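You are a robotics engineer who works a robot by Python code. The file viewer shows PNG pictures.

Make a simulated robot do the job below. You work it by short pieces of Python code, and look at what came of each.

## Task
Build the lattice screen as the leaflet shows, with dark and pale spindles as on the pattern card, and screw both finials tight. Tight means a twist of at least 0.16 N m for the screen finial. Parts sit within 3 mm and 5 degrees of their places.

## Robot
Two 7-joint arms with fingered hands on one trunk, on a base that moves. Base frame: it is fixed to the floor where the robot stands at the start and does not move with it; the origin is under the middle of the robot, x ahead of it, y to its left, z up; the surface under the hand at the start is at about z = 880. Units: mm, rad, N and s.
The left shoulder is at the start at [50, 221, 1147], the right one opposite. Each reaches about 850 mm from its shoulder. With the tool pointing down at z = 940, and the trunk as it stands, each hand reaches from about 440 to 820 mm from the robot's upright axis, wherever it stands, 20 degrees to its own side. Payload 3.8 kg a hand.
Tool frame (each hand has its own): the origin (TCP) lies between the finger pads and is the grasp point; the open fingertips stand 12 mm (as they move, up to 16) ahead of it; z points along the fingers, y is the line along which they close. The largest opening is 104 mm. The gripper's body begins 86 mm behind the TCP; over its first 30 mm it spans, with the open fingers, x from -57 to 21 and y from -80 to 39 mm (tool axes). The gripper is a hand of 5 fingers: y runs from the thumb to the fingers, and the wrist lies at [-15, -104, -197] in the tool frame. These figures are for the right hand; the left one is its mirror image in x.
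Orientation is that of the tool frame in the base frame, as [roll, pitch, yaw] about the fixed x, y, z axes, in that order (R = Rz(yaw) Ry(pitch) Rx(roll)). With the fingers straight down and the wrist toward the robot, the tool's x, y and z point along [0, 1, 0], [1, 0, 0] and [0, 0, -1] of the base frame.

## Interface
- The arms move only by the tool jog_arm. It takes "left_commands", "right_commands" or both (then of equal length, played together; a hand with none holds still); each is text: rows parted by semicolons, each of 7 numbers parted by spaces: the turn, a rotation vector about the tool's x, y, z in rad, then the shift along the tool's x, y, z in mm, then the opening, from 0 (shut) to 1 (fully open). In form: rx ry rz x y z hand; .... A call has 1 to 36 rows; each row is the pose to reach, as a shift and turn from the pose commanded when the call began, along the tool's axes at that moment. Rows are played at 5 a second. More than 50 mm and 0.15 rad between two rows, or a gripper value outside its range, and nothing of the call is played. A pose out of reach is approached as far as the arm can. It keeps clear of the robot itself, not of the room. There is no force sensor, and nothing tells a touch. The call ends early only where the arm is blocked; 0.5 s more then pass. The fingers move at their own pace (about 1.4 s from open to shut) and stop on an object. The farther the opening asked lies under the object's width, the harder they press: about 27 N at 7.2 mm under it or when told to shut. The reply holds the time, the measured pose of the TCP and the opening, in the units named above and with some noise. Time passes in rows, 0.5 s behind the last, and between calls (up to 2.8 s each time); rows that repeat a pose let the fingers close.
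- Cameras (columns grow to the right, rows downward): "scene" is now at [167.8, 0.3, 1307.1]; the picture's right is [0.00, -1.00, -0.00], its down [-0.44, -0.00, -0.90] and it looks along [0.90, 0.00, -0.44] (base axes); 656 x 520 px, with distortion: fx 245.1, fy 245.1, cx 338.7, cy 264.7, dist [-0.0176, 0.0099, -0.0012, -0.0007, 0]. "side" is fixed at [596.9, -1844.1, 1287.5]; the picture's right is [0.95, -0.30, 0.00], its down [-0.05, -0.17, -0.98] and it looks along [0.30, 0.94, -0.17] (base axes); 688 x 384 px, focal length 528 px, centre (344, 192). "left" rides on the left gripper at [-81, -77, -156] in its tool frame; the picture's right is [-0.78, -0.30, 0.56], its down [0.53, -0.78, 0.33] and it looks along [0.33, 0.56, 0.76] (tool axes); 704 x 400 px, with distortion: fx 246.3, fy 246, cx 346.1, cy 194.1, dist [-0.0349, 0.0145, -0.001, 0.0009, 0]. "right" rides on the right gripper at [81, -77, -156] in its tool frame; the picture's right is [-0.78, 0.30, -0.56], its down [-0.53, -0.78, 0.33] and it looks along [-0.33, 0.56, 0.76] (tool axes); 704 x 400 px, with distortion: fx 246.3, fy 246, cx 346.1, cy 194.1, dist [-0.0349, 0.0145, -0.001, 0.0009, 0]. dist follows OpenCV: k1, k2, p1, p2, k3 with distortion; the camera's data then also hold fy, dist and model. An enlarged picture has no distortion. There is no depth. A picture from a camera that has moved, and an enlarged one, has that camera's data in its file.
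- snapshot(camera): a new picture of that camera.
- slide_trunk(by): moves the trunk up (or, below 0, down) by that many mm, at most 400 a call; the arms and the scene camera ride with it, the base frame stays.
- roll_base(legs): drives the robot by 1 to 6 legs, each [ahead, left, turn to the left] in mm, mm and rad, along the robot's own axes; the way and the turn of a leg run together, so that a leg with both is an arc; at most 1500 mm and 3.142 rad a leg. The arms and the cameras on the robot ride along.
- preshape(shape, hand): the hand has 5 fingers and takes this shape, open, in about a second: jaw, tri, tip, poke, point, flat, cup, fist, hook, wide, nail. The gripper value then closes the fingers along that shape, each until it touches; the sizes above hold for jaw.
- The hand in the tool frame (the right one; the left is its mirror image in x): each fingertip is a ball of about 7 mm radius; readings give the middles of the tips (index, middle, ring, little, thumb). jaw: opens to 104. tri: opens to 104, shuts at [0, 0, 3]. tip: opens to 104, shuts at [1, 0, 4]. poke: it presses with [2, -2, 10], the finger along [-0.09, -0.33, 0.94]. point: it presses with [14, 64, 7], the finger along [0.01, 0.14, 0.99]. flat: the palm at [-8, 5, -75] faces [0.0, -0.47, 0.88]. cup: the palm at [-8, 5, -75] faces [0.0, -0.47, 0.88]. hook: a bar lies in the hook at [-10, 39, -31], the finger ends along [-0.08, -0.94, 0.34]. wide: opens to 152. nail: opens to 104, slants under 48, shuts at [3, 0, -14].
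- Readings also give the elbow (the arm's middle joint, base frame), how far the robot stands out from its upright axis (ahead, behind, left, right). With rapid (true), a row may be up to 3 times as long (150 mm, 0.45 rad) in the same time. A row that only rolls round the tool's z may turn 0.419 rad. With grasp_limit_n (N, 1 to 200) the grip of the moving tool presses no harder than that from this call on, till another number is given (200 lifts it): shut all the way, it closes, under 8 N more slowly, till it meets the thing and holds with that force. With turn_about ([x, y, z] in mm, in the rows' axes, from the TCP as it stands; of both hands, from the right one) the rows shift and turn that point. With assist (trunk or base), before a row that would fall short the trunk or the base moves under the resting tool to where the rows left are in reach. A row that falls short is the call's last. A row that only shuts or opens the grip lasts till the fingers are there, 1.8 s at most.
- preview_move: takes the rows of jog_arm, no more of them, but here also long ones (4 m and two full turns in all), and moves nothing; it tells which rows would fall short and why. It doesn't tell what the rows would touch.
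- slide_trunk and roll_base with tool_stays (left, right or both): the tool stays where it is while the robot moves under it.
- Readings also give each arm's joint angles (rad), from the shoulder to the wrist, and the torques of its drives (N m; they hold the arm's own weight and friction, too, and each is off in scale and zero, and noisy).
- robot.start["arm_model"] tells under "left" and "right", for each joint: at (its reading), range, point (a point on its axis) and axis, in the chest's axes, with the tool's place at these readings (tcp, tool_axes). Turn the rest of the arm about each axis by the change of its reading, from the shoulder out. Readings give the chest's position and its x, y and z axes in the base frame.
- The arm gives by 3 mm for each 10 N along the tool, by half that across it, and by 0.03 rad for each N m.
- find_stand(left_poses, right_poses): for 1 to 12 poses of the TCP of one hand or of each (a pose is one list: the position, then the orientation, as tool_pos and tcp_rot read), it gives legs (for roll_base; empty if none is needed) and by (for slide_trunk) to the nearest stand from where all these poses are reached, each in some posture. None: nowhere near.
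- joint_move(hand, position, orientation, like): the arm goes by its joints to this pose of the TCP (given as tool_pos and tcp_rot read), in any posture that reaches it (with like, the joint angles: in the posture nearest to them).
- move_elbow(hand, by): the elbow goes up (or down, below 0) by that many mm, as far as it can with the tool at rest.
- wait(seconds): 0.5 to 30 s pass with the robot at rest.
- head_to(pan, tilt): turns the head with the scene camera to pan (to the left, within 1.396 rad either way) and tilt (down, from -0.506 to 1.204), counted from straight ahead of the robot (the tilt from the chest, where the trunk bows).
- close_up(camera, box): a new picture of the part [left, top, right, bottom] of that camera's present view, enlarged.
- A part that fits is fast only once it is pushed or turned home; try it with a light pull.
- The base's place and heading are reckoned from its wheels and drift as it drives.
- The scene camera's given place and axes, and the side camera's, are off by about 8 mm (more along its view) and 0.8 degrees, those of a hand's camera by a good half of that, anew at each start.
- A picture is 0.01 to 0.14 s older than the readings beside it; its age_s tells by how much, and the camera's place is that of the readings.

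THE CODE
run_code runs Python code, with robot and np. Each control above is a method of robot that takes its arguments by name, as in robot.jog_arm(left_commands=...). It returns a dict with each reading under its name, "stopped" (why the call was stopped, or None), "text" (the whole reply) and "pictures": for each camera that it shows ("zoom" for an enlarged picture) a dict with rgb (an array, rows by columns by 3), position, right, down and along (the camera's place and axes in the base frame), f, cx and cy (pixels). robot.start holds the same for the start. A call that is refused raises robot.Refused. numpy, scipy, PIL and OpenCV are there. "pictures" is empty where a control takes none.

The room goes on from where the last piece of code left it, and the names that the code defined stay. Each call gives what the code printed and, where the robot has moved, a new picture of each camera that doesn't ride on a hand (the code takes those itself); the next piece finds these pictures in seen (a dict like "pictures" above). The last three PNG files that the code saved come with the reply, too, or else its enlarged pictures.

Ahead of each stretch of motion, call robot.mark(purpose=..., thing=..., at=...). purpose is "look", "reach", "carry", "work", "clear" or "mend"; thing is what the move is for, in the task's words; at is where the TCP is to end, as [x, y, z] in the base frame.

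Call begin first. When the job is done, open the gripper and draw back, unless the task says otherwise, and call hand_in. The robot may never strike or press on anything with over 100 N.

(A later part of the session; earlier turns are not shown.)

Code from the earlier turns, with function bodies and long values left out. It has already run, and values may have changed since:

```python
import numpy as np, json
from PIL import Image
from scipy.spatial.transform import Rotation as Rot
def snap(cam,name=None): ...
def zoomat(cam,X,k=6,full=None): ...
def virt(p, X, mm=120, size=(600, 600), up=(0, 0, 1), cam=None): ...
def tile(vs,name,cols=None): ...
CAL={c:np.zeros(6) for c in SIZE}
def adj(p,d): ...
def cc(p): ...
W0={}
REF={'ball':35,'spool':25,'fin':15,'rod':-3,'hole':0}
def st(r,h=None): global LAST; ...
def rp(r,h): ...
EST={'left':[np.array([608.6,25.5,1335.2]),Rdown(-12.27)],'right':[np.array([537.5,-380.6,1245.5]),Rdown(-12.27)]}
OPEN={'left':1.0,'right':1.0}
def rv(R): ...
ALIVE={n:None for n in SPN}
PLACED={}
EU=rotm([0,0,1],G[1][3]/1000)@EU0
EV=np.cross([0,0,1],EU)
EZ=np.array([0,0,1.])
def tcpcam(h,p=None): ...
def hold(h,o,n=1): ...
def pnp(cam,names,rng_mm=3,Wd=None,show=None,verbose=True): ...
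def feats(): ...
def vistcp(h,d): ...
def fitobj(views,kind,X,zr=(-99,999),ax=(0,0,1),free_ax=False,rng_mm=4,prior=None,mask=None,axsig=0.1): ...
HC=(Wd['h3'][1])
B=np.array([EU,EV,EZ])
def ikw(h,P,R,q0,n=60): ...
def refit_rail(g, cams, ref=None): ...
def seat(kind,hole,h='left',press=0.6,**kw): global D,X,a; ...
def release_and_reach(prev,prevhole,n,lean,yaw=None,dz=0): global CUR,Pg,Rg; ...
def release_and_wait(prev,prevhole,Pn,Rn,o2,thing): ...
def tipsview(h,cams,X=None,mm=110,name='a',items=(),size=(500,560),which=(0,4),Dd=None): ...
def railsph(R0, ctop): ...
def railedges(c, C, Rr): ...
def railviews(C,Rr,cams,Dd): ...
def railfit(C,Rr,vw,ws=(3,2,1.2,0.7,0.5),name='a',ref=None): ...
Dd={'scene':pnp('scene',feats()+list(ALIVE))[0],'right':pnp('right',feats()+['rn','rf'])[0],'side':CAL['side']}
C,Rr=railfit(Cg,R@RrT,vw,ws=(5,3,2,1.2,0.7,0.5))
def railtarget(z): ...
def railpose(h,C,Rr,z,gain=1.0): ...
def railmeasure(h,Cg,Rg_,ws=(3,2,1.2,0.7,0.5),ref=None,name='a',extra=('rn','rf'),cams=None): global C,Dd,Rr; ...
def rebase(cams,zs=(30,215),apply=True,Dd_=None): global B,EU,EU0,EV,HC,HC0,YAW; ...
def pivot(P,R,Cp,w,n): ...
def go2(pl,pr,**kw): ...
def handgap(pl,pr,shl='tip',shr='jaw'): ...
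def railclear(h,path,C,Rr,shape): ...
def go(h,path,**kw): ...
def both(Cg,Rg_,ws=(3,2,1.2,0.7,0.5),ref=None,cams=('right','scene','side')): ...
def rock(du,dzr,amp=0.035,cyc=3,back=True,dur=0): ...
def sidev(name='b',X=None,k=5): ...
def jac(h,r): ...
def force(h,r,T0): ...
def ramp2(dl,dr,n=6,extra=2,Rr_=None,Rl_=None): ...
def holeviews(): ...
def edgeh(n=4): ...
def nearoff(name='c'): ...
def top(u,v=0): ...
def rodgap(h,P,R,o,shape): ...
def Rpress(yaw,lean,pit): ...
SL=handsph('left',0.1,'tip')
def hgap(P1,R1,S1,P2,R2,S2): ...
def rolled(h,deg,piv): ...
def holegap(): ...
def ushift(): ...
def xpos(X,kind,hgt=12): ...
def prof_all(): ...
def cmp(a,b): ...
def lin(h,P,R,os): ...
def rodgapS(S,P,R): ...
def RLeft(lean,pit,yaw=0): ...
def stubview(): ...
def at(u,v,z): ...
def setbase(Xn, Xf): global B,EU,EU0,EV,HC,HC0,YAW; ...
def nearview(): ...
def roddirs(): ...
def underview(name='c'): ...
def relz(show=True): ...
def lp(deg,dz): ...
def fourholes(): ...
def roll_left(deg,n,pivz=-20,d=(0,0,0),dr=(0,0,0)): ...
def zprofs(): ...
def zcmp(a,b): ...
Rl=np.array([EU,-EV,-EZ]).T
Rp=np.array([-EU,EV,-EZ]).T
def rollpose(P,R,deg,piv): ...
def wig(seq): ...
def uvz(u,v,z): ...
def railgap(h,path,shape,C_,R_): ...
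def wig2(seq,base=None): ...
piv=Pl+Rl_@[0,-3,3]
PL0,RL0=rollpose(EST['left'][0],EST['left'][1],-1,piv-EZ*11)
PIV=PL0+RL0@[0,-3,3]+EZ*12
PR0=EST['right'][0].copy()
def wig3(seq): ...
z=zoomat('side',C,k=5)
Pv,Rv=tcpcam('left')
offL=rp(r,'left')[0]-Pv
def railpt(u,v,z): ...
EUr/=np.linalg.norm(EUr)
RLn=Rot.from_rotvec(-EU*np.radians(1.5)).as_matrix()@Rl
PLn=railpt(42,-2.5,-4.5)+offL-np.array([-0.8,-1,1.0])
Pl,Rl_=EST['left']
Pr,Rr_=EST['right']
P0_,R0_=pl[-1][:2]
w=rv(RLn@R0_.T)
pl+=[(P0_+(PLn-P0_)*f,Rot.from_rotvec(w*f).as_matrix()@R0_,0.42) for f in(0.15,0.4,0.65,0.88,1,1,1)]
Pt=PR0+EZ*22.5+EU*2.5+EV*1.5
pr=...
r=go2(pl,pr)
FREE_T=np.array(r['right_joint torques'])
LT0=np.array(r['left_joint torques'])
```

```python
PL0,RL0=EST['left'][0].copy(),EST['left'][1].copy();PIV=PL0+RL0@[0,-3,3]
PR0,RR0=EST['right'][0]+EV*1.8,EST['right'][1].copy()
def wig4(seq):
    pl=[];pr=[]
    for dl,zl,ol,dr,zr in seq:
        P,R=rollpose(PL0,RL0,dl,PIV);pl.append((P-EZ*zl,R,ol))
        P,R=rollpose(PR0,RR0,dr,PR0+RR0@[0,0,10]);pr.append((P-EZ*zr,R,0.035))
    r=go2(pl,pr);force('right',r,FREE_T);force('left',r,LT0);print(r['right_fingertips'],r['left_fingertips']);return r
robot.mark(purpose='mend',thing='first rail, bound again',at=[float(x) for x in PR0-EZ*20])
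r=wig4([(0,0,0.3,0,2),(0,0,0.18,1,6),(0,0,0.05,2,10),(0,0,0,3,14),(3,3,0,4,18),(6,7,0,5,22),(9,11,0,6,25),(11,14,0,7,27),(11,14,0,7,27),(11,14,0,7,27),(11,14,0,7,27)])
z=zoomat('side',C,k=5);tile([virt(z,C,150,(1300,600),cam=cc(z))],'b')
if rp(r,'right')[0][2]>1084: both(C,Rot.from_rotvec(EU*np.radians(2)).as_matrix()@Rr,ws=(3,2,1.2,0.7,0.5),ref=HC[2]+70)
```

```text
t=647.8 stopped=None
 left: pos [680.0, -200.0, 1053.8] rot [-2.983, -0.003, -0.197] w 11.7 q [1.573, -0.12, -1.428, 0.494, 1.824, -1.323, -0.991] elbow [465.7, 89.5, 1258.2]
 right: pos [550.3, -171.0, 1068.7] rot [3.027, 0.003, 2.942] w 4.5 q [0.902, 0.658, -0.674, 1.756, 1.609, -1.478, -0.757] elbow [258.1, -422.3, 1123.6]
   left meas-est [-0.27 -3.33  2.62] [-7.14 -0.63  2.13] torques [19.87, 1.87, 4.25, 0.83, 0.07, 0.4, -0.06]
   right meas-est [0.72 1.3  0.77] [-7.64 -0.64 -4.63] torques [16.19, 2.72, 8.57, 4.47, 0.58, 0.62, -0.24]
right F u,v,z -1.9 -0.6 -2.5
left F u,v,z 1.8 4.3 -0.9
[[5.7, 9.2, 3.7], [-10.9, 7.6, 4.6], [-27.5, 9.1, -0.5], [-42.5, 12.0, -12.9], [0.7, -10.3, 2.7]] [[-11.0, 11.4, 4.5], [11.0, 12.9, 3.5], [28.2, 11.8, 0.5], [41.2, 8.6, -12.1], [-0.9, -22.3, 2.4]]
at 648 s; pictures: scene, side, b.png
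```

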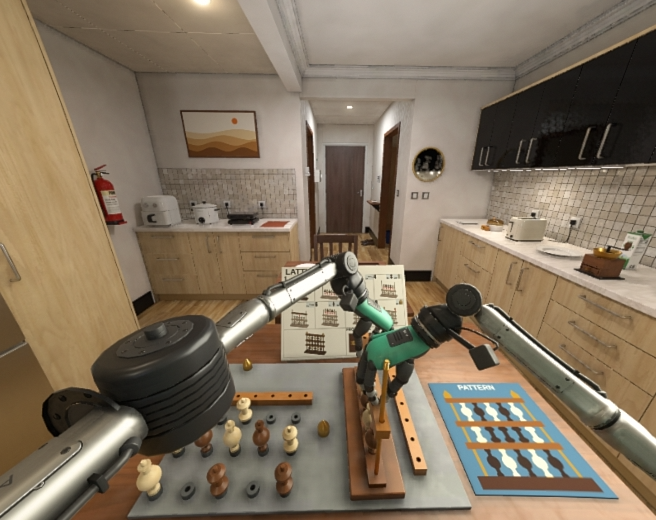

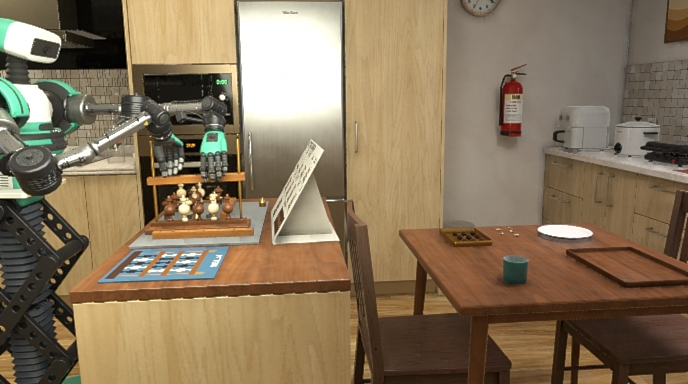

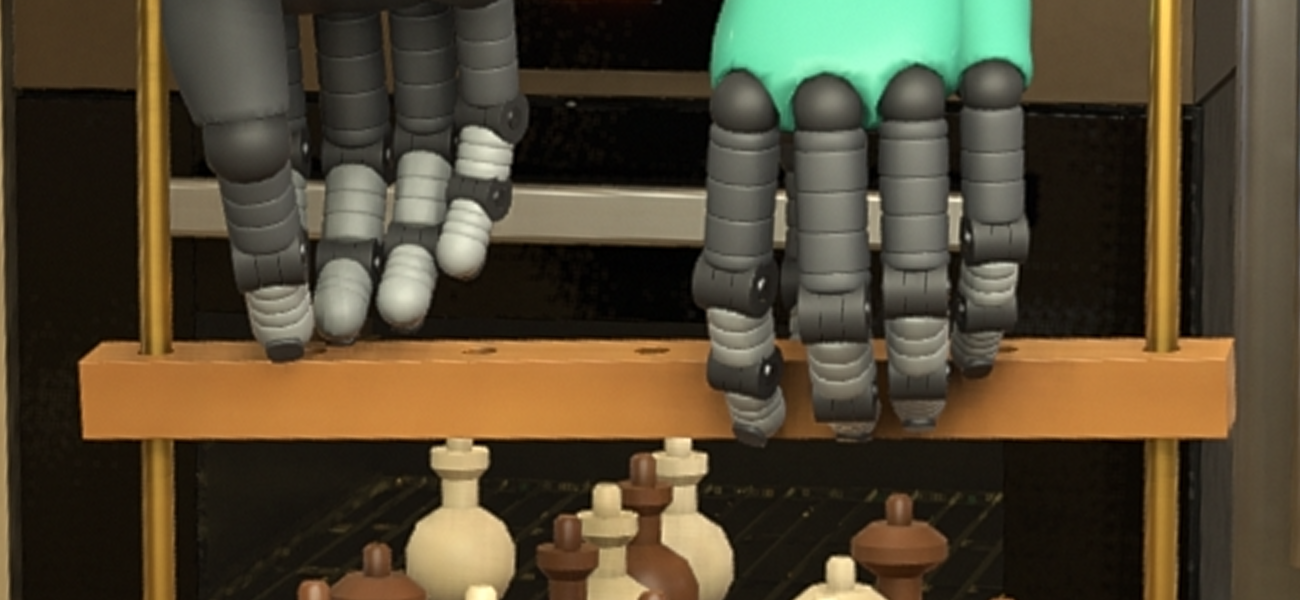

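```python
Rg_=Rot.from_rotvec(-EV*np.radians(1.0)).as_matrix()@Rot.from_rotvec(EU*np.radians(4)).as_matrix()@B.T
both(HC+[0.8,0.6,70+20+51],Rg_,ws=(5,3,2,1.2,0.7,0.5),ref=HC[2]+70)
```

```text
pnp right 5 noise [-1.23 -0.82  0.07  0.31 -3.2   0.33] med 0.1 bad []
  pnp scene 18 noise [ 0.11  0.53 -1.52  0.01  0.72  0.65] med 0.12 bad []
  rail 691 / 1134 near hole-rod [ 2.34  3.06 47.46] far [ 2.24  0.84 54.09] roll deg 4.49
  vis-est [-1.69  1.26 -0.72] top centre in tool [-92.23   0.9    7.09] rail x in tool [-99.97   0.52  -2.53]
   left tips in rail [array([ 32.79, -15.73, -13.51]), array([43.15, 17.65, -8.97])]
   right tips in rail [array([-97.77,   8.59,   6.19]), array([-64.47,   8.19,   9.53]), array([-49.15,  10.57,  21.65]), array([-92.84, -10.96,   6.34])]
at 648 s; pictures: a.png, b.png
```

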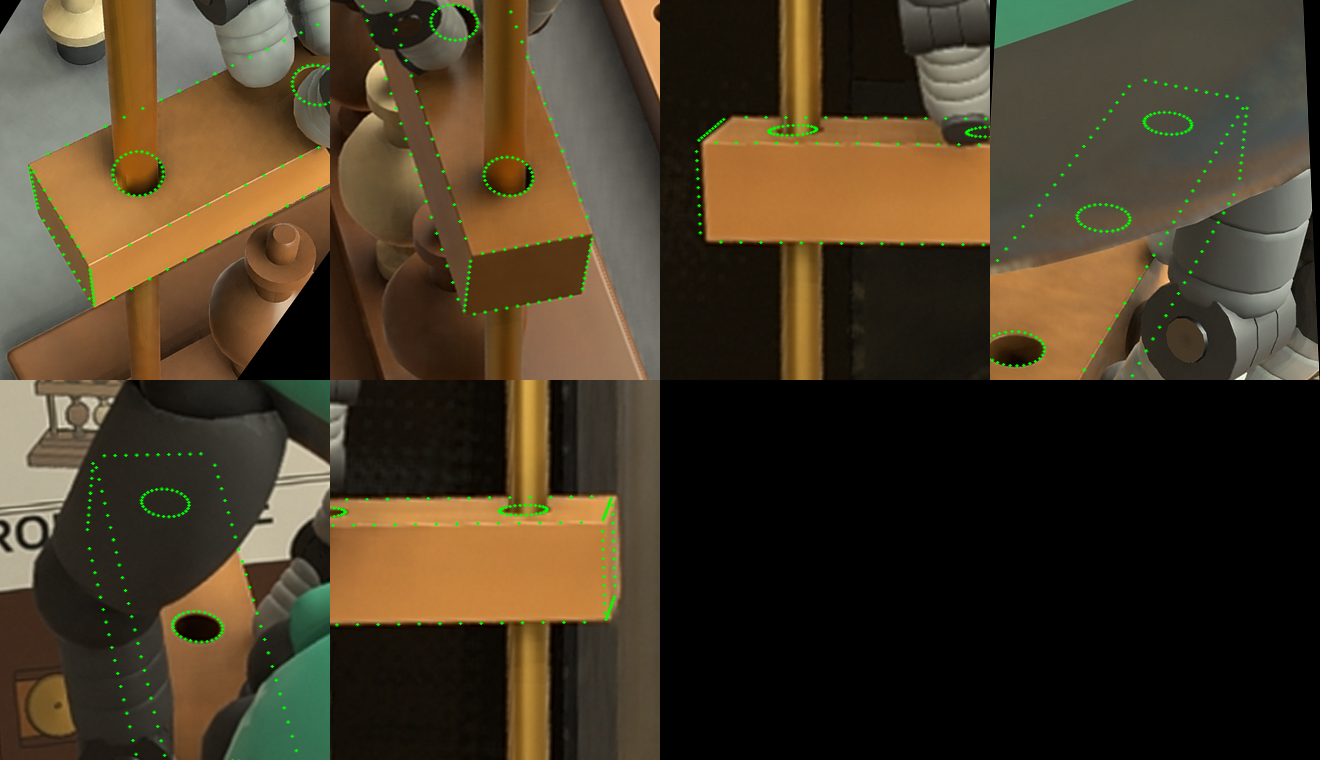

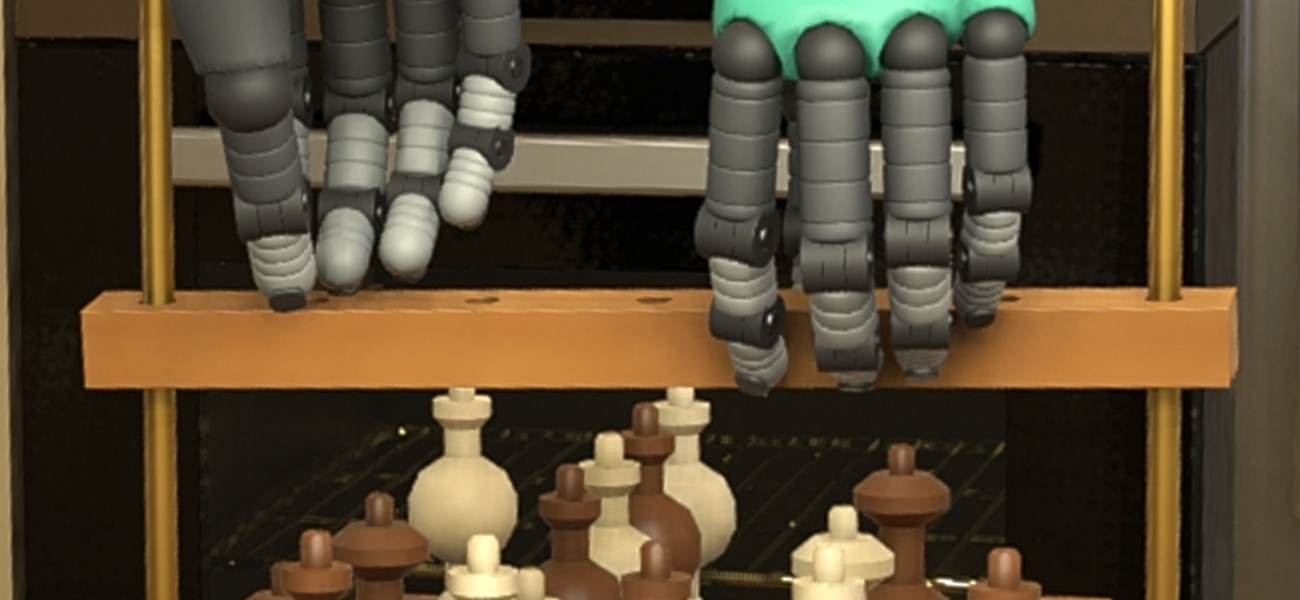

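```python
Pr,Rr_=EST['right'];Pl,Rl_=EST['left']
Pv,Rv=vistcp('right',Dd['right']);offR=Pr-Pv
RRg=Rot.from_rotvec(EU*np.radians(4.5)).as_matrix()@Rp
cen=C+Rr@[-91,0,-10];PRg=cen-RRg@[0,-2.5,3]+offR;print(PRg-Pr)
pr=[(Pr+EZ*3,Rr_,0.035),(Pr+EZ*4,Rr_,0.2),(Pr+EZ*4,Rr_,0.38)]
pr+=[(Pr+EZ*4+(PRg-Pr-EZ*4)*f,RRg,o) for f,o in((0.1,0.4),(0.45,0.4),(0.8,0.38),(1,0.33),(1,0.25),(1,0.17),(1,0.15),(1,0.15))]
pl=hold('left',0,len(pr))
pvL=Pl+Rl_@[0,-4.5,3]
for f in(0.25,0.5,0.75,1,1,1):
    P,R=rollpose(PRg,RRg,-4.5*f,PRg+RRg@[0,-2.5,3]);pr.append((P,R,0.15))
    P,R=rollpose(Pl,Rl_,-8.5*f,pvL);pl.append((P-EZ*3*f-EV*1.0*f,R,0))
robot.mark(purpose='carry',thing='first rail',at=[float(x) for x in PRg-EZ*47])
r=go2(pl,pr);force('right',r,FREE_T);force('left',r,LT0);print(r['right_fingertips'],r['left_fingertips'])
both(C-EZ*1,Rot.from_rotvec(EV*np.radians(1.0)).as_matrix()@Rot.from_rotvec(EU*np.radians(-4)).as_matrix()@Rr,ws=(5,3,2,1.2,0.7,0.5),ref=HC[2]+70)
```

```text
[  2.36   4.16 -16.06]
t=652.8 stopped=None
 left: pos [682.0, -198.8, 1048.2] rot [-3.127, 0.0, -0.203] w 11.0 q [1.508, 0.007, -1.358, 0.653, 1.862, -1.25, -1.004] elbow [479.2, 122.1, 1241.3]
 right: pos [552.7, -169.0, 1049.9] rot [-3.14, -0.003, 2.949] w 20.8 q [0.949, 0.62, -0.752, 1.73, 1.52, -1.522, -0.724] elbow [273.6, -416.0, 1127.5]
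   left meas-est [ 1.86 -1.53 -0.68] [-2.17  2.26 -0.21] torques [19.5, -1.4, 5.54, 2.05, 0.83, 0.35, -0.02]
   right meas-est [ 0.71 -1.1  -1.78] [-1.12  2.73 -2.81] torques [17.8, 0.05, 9.48, 5.45, 0.82, 1.24, -0.19]
right F u,v,z -0.5 4.2 0.4
left F u,v,z -0.1 -0.2 -0.7
[[5.4, 16.6, 3.5], [-10.6, 17.9, 3.4], [-27.2, 17.9, 0.7], [-42.3, 16.9, -11.5], [1.1, -16.3, 2.1]] [[-8.0, 10.8, 3.7], [10.4, 12.1, 3.3], [26.5, 10.6, 0.7], [40.4, 10.4, -12.5], [-1.5, -20.8, 3.0]]
  pnp right 7 noise [-1.05 -1.35  1.17 -0.19 -2.07  0.26] med 0.08 bad []
  pnp scene 19 noise [ 0.09  0.38 -1.16 -0.62  0.49  0.42] med 0.12 bad []
  rail 649 / 971 near hole-rod [ 2.12  3.16 47.54] far [ 2.11  0.65 47.22] roll deg -0.99
  vis-est [-0.75 -0.67 -3.12] top centre in tool [-89.73  -0.02  -9.08] rail x in tool [-100.     -0.43   -0.64]
   left tips in rail [array([ 36.33, -14.93, -13.67]), array([ 43.02,  16.58, -11.9 ])]
   right tips in rail [array([-95.28,  16.37, -11.76]), array([-62.67,  17.78,  -9.15]), array([-47.49,  16.68,   2.94]), array([-90.83, -16.53, -10.82])]
at 653 s; pictures: scene, side, a.png, b.png
```

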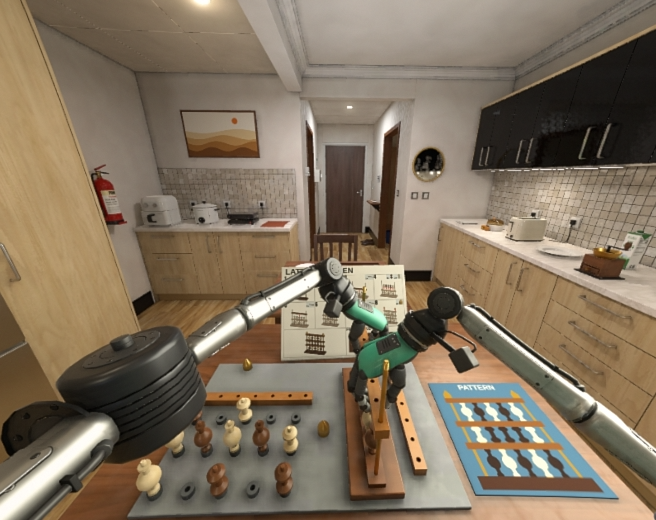

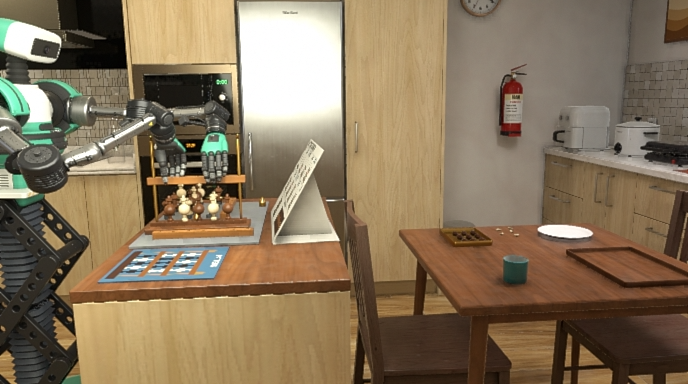

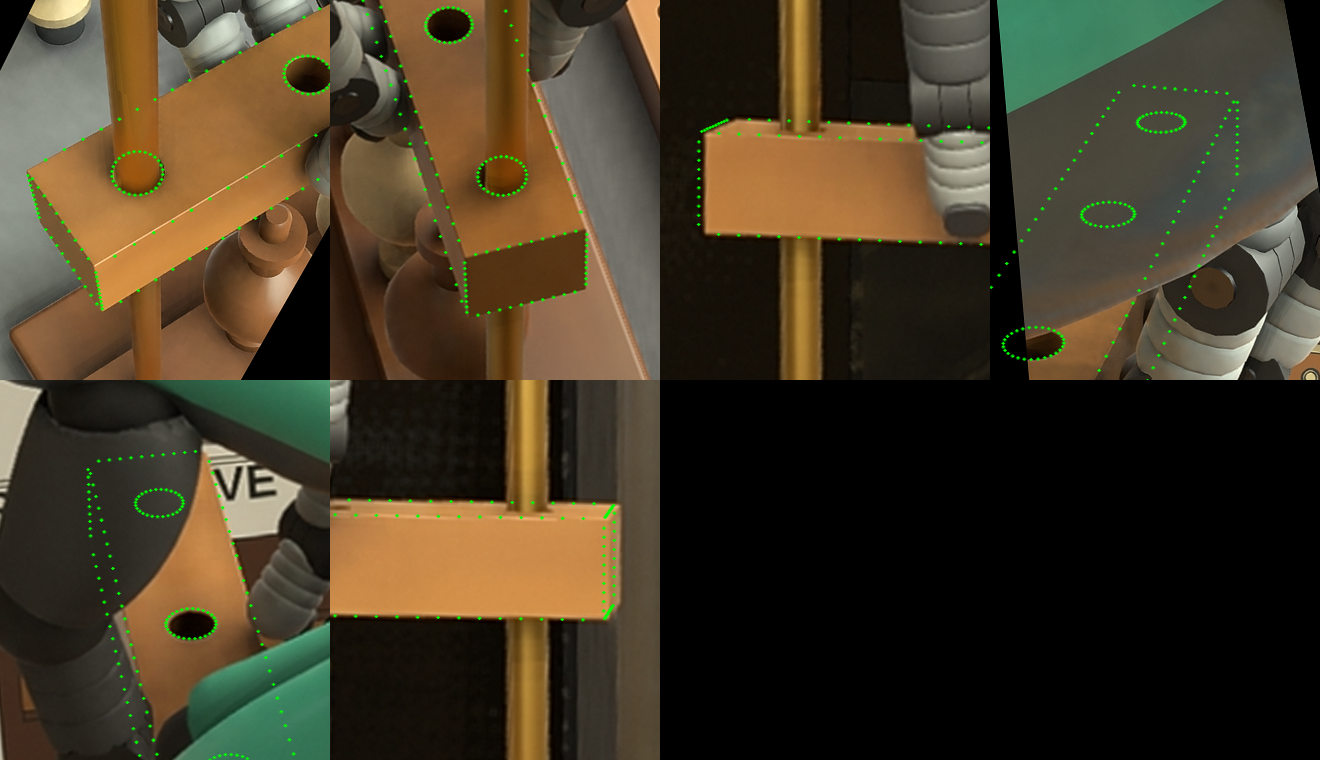

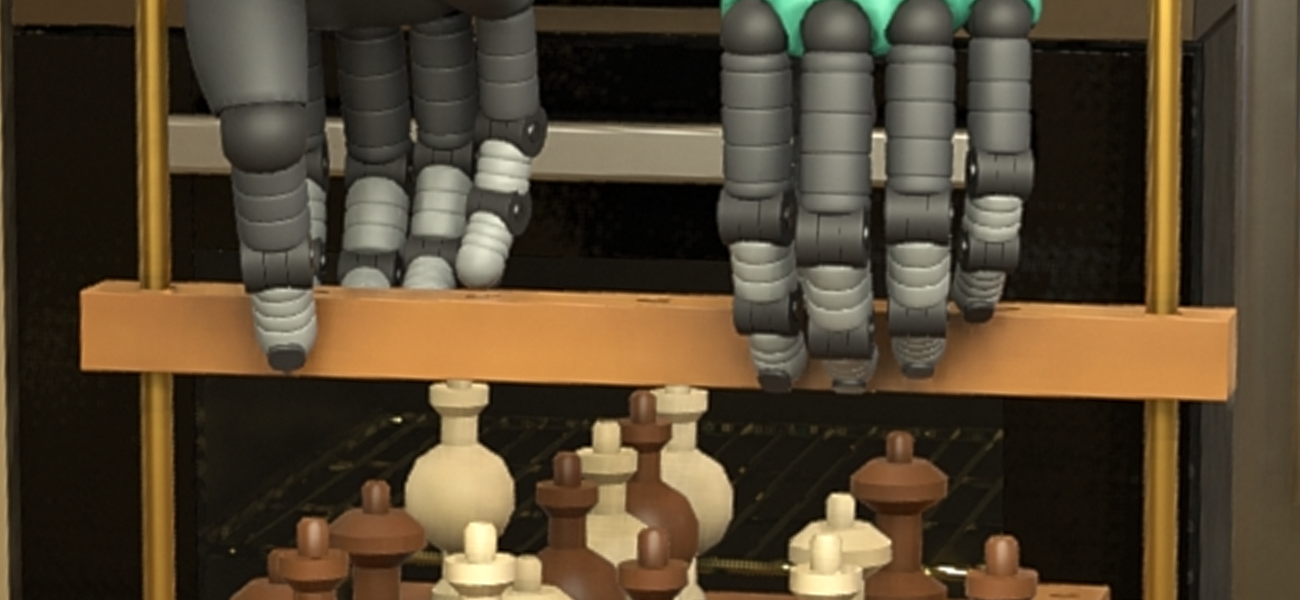

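```python
print(ikw('left',EST['left'][0]-EZ*50,EST['left'][1],np.array(LAST['left_joint angles'])))
def down2(d,dl=(0,0,0),dr=(0,0,0),n=None,extra=2,roll=0):
    n=n or max(3,int(np.ceil(d/4)));pl=[];pr=[]
    for i in range(1,n+1):
        f=i/n;g=min(1,2*f);s=f*f*(3-2*f)*0.5+f*0.5
        for h,p,dd in(('left',pl,dl),('right',pr,dr)):
            P,R=EST[h];P,R=rollpose(P,R,roll*g,P+R@[0,-2,3]);p.append((P+np.array(dd)@B*g-EZ*d*s,R,OPEN[h]))
    r=go2(pl+[pl[-1]]*extra,pr+[pr[-1]]*extra);force('right',r,FREE_T);force('left',r,LT0);return r
r=down2(12,dr=(0,-2.2,0),roll=1)
both(C-EZ*12,Rr,ws=(4,3,2,1.2,0.7,0.5),ref=HC[2]+70)
```

```text
(array([ 1.35, -0.03, -1.13,  0.63,  1.59, -1.26, -1.04]), 0.0, 0.37, array([ 468.93,  117.64, 1200.33]))
t=654.3 stopped=None
 left: pos [681.9, -200.0, 1036.3] rot [-3.111, 0.003, -0.202] w 10.9 q [1.496, -0.014, -1.367, 0.623, 1.848, -1.246, -1.014] elbow [474.0, 117.5, 1234.4]
 right: pos [553.2, -169.9, 1039.0] rot [3.125, -0.003, 2.948] w 21.4 q [0.916, 0.63, -0.749, 1.731, 1.52, -1.494, -0.752] elbow [268.9, -414.8, 1121.1]
   left meas-est [ 1.77 -2.68 -0.54] [-3.01  5.39  0.85] torques [20.12, -0.5, 5.69, 2.39, 0.55, 1.5, 0.0]
   right meas-est [ 1.63  0.21 -0.71] [-0.38  2.71 -3.8 ] torques [16.48, 1.35, 8.72, 6.26, 0.99, 0.43, -0.16]
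right F u,v,z -5.4 1.0 0.3
left F u,v,z 3.3 -1.3 -0.9
  pnp right 6 noise [-2.05 -0.6   0.83 -0.43 -3.75  1.55] med 0.07 bad []
  pnp scene 19 noise [ 0.11  0.31 -1.17 -0.72  0.55  0.34] med 0.11 bad []
  rail 730 / 1210 near hole-rod [ 2.38  3.45 36.07] far [ 2.35 -0.17 34.43] roll deg 0.67
  vis-est [-0.96  1.14 -2.94] top centre in tool [-90.65  -0.22  -8.5 ] rail x in tool [-100.     -0.88    0.14]
   left tips in rail [array([ 38.24, -17.46, -12.33]), array([ 42.52,  15.9 , -10.51])]
   right tips in rail [array([-96.18,  15.99, -12.11]), array([-62.89,  16.98,  -9.56]), array([-48.51,  16.69,   2.95]), array([-90.89, -16.77, -11.65])]
at 654 s; pictures: scene, side, a.png, b.png
```

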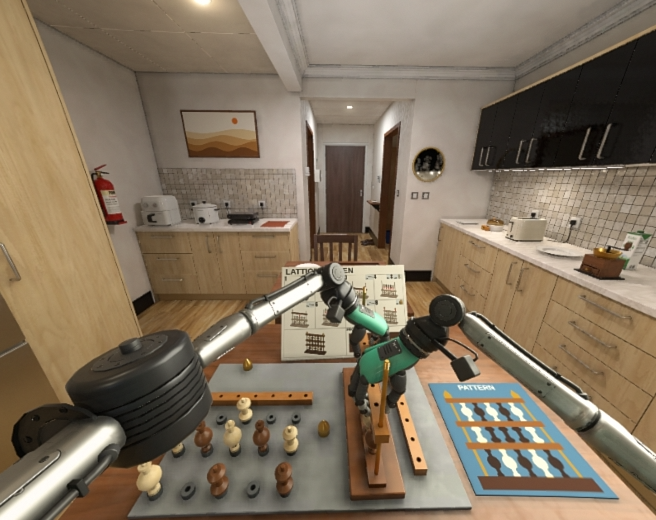

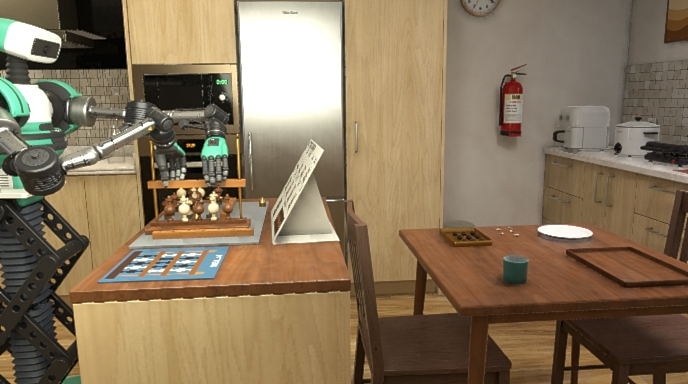

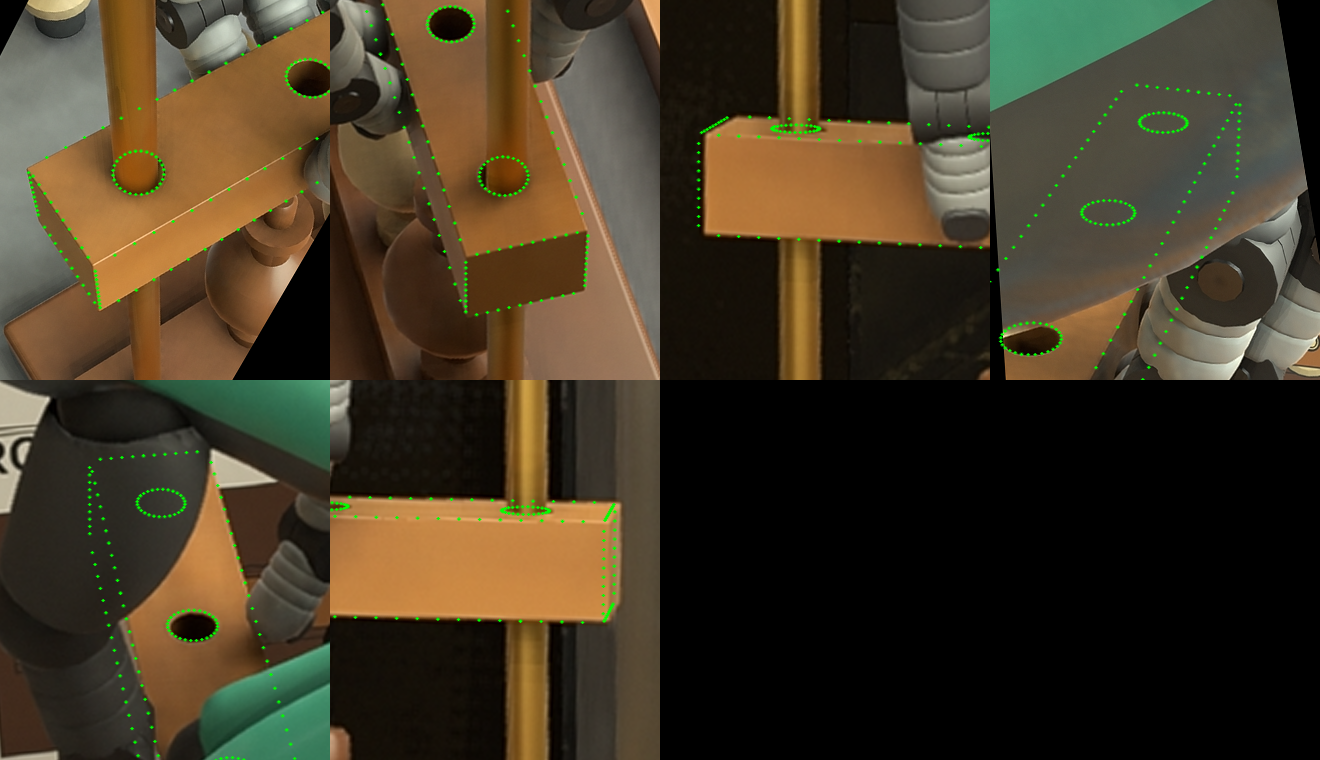

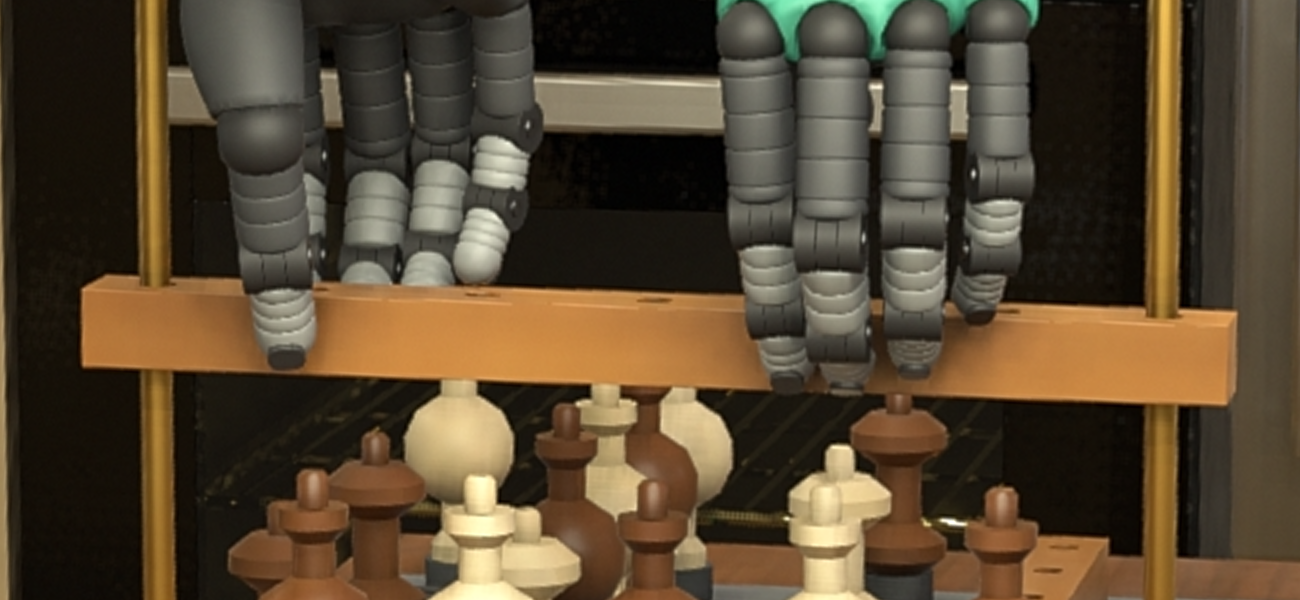

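```python
print(PLACED.keys(),REF)
def pins(names,z0,cams=('scene','side','left','right'),name='c',us=(-88,-44,0,44,88),Lb=70):
    D={c:(CAL['side'] if c=='side' else pnp(c,feats()+(list(ALIVE) if c!='right' else []))[0]) for c in cams};out=[];ims=[]
    for n,u in zip(names,us):
        kind=W0[n][0];X0=C+Rr@[u,0,-20];X0[2]=z0;vw=[]
        for c in cams:
            try:
                z=zoomat(c,X0+[0,0,Lb*0.65],k=6 if c in('scene','side') else 4);vw.append((z,adj(z,D[c])))
            except Exception as e: pass
        X,a,inf=fitobj(vw,kind,X0,zr=(3,99),free_ax=True,rng_mm=0,axsig=0.03);tp=X+a*(Lb+9)
        print(n,inf['inl'],inf['n'],'foot',B@(X-X0),'top u,v',(B@(tp-X0))[:2]);out.append((X,a))
    return out
pp=pins(list(PLACED)[::-1] if (PLACED[list(PLACED)[0]][0]>PLACED[list(PLACED)[-1]][0]) else list(PLACED),HC[2])
l=snap('left');r_=snap('right');Image.fromarray(np.vstack([l['rgb'],r_['rgb']])).save('c.png')
```

```text
dict_keys(['C4', 'C2', 'A4', 'C5', 'A2']) {'ball': 35, 'spool': 25, 'fin': 15, 'rod': -3, 'hole': 0}
  pnp scene 19 noise [ 0.12  0.31 -1.17 -0.72  0.54  0.34] med 0.12 bad []
  pnp left 3 noise [ 0.55 -0.64 -0.52  1.35  1.17  0.05] med 0.04 bad []
  pnp right 6 noise [-2.05 -0.6   0.83 -0.43 -3.76  1.54] med 0.07 bad []
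A2 147 342 foot [ 1.34 -0.06 -0.75] top u,v [-0.16 -0.26]
C5 189 398 foot [-0.34 -0.32 -0.55] top u,v [-0.16  0.67]
A4 145 334 foot [-0.35 -0.44  0.26] top u,v [ 0.95 -1.03]
C2 141 354 foot [ 0.46 -0.   -0.25] top u,v [-0.02 -0.11]
C4 131 355 foot [0.76 0.66 0.3 ] top u,v [ 1.   -1.08]
at 654 s; pictures: c.png
```

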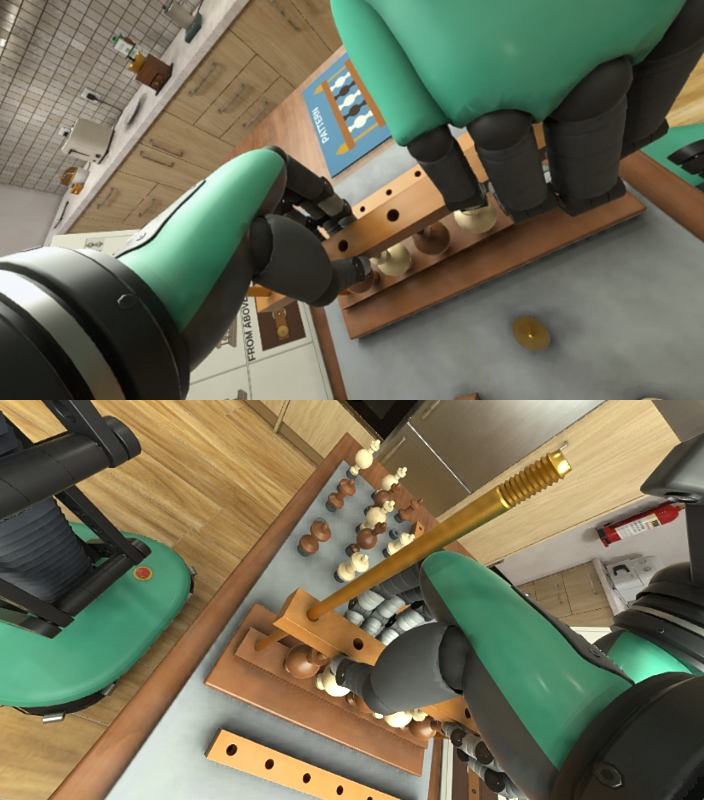

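```python
r=down2(30,dr=(1.2,0,-0.8),n=10)
both(C-EZ*29,Rr,ws=(5,3,2,1.2,0.7,0.5),ref=HC[2]+70)
```

```text
t=656.8 stopped=None
 left: pos [680.6, -199.8, 1009.0] rot [-3.11, -0.003, -0.202] w 11.1 q [1.447, -0.021, -1.365, 0.609, 1.826, -1.21, -1.044] elbow [471.3, 114.3, 1223.1]
 right: pos [553.2, -169.2, 1009.6] rot [3.127, -0.003, 2.95] w 21.2 q [0.869, 0.63, -0.766, 1.714, 1.492, -1.452, -0.796] elbow [264.1, -416.2, 1114.6]
   left meas-est [ 0.47 -2.48  2.16] [-3.23 -0.69  0.84] torques [19.76, -0.8, 5.51, 2.5, 0.62, 1.34, -0.06]
   right meas-est [0.45 1.13 0.69] [-2.35  3.08 -1.8 ] torques [17.06, 0.51, 8.42, 5.73, 0.91, 0.67, -0.14]
right F u,v,z -3.0 3.0 -0.3
left F u,v,z 2.7 -1.4 -1.5
  pnp right 5 noise [-2.01 -0.97  0.21  0.7  -3.28  0.59] med 0.08 bad []
  pnp scene 16 noise [ 0.15  0.28 -1.25 -0.69  0.51  0.47] med 0.11 bad []
  rail 718 / 1213 near hole-rod [2.57 3.47 6.85] far [ 2.55 -0.32  6.46] roll deg 0.6
  vis-est [-1.83  1.39 -1.18] top centre in tool [-90.43  -0.45  -9.15] rail x in tool [-99.99  -1.07  -0.57]
   left tips in rail [array([ 38.  , -15.09, -12.08]), array([ 41.55,  16.08, -10.28])]
   right tips in rail [array([-96.07,  16.06, -12.06]), array([-62.77,  17.11,  -9.74]), array([-48.29,  16.83,   2.68]), array([-90.72, -16.68, -11.68])]
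at 657 s; pictures: scene, side, a.png, b.png
```

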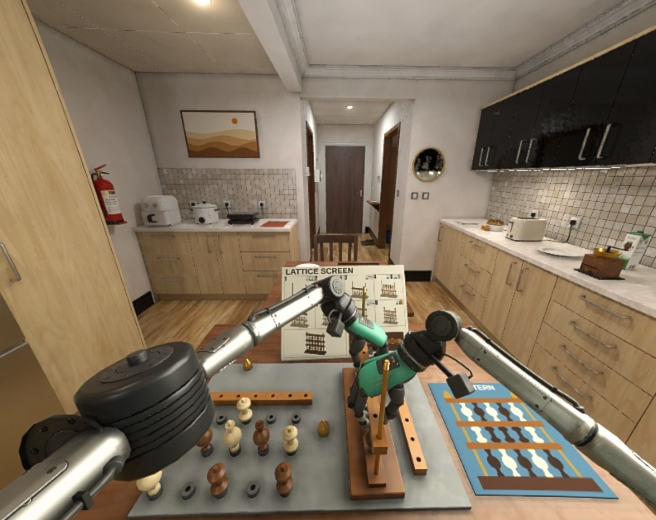

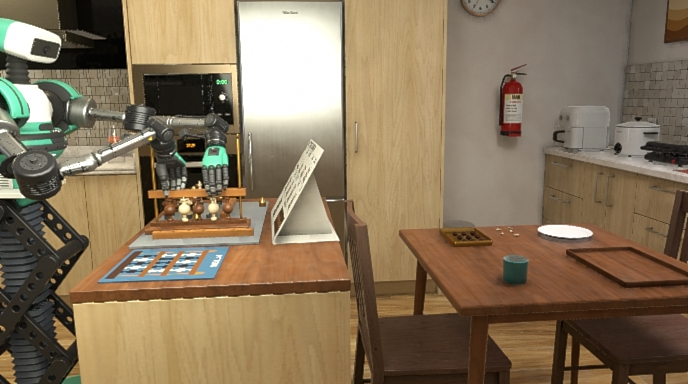

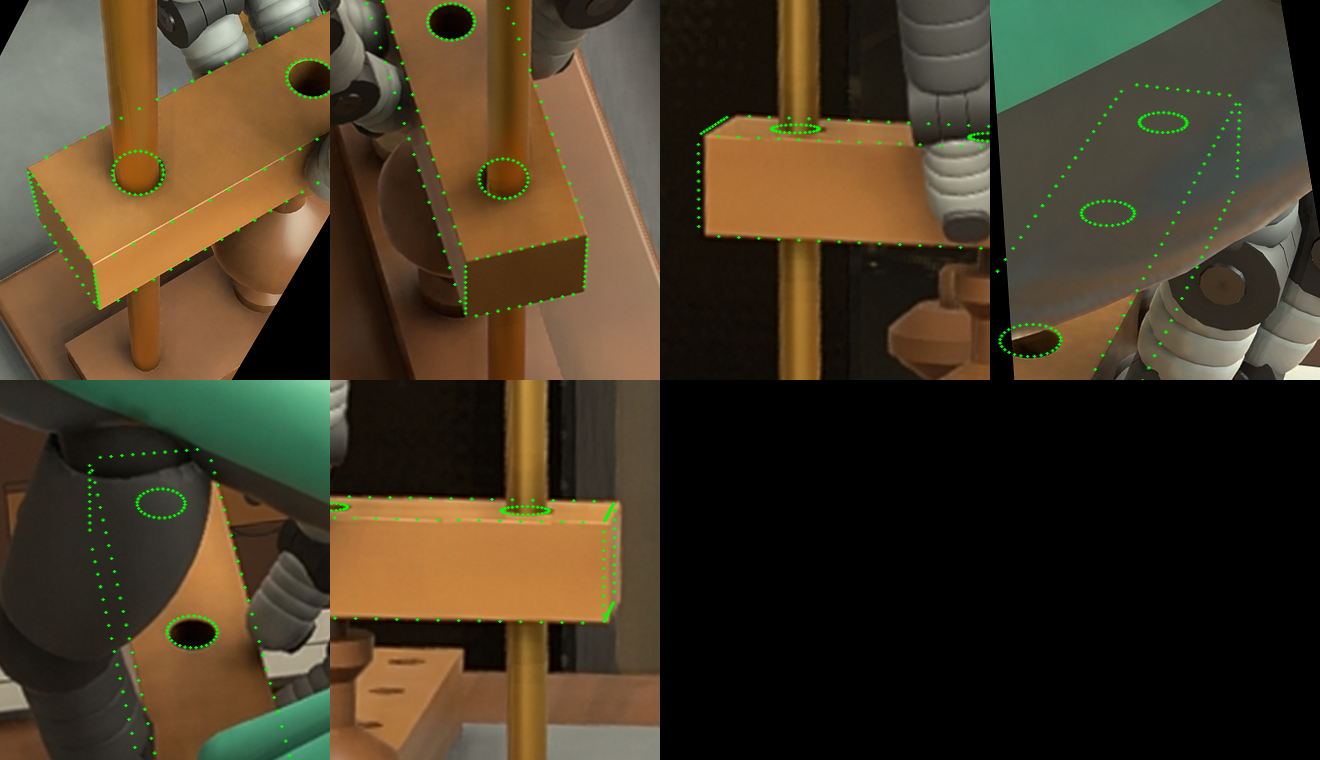

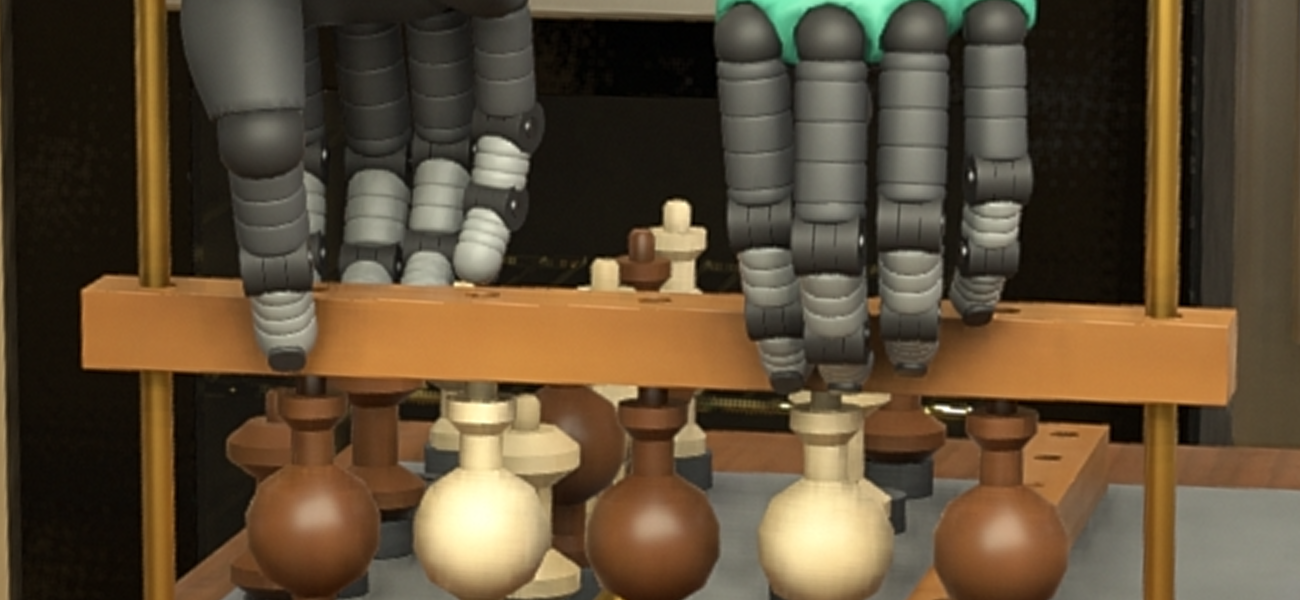

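```python
r=down2(10,dr=(0,-0.8,0),n=4)
both(C-EZ*6.5,Rr,ws=(4,3,2,1.2,0.7,0.5),ref=HC[2]+70)
```

```text
t=658.3 stopped=None
 left: pos [679.9, -198.8, 1000.8] rot [-3.113, -0.005, -0.202] w 10.9 q [1.433, -0.023, -1.361, 0.604, 1.82, -1.199, -1.056] elbow [472.8, 116.4, 1217.3]
 right: pos [553.4, -168.2, 1003.1] rot [3.124, 0.003, 2.949] w 21.7 q [0.855, 0.632, -0.768, 1.71, 1.485, -1.436, -0.81] elbow [260.8, -412.9, 1108.7]
   left meas-est [-0.23 -1.48  3.96] [-6.58 -2.05  0.82] torques [15.35, -1.09, 3.26, 1.94, 0.19, 0.55, 0.02]
   right meas-est [0.8  2.92 4.19] [-0.54 -3.38 -2.8 ] torques [14.12, 1.73, 5.82, 4.58, 0.45, 0.26, -0.18]
right F u,v,z -3.8 2.1 -6.9
left F u,v,z 0.6 -1.2 -8.6
  pnp right 5 noise [-1.63 -1.11  1.01  0.26 -2.87  0.69] med 0.09 bad []
  pnp scene 16 noise [ 0.08  0.14 -1.15 -0.86  0.43  0.37] med 0.12 bad []
  rail 688 / 1221 near hole-rod [2.32 3.38 0.04] far [ 2.3  -0.35  0.87] roll deg 0.36
  vis-est [-1.96  2.22  1.54] top centre in tool [-90.41  -0.32  -9.81] rail x in tool [-99.99  -0.98  -0.59]
   left tips in rail [array([ 37.79, -14.33, -13.21]), array([ 41.42,  16.83, -11.33])]
   right tips in rail [array([-96.04,  16.1 , -12.6 ]), array([-62.74,  17.11, -10.28]), array([-48.26,  16.73,   2.13]), array([-90.72, -16.65, -12.44])]
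at 658 s; pictures: scene, side, a.png, b.png
```

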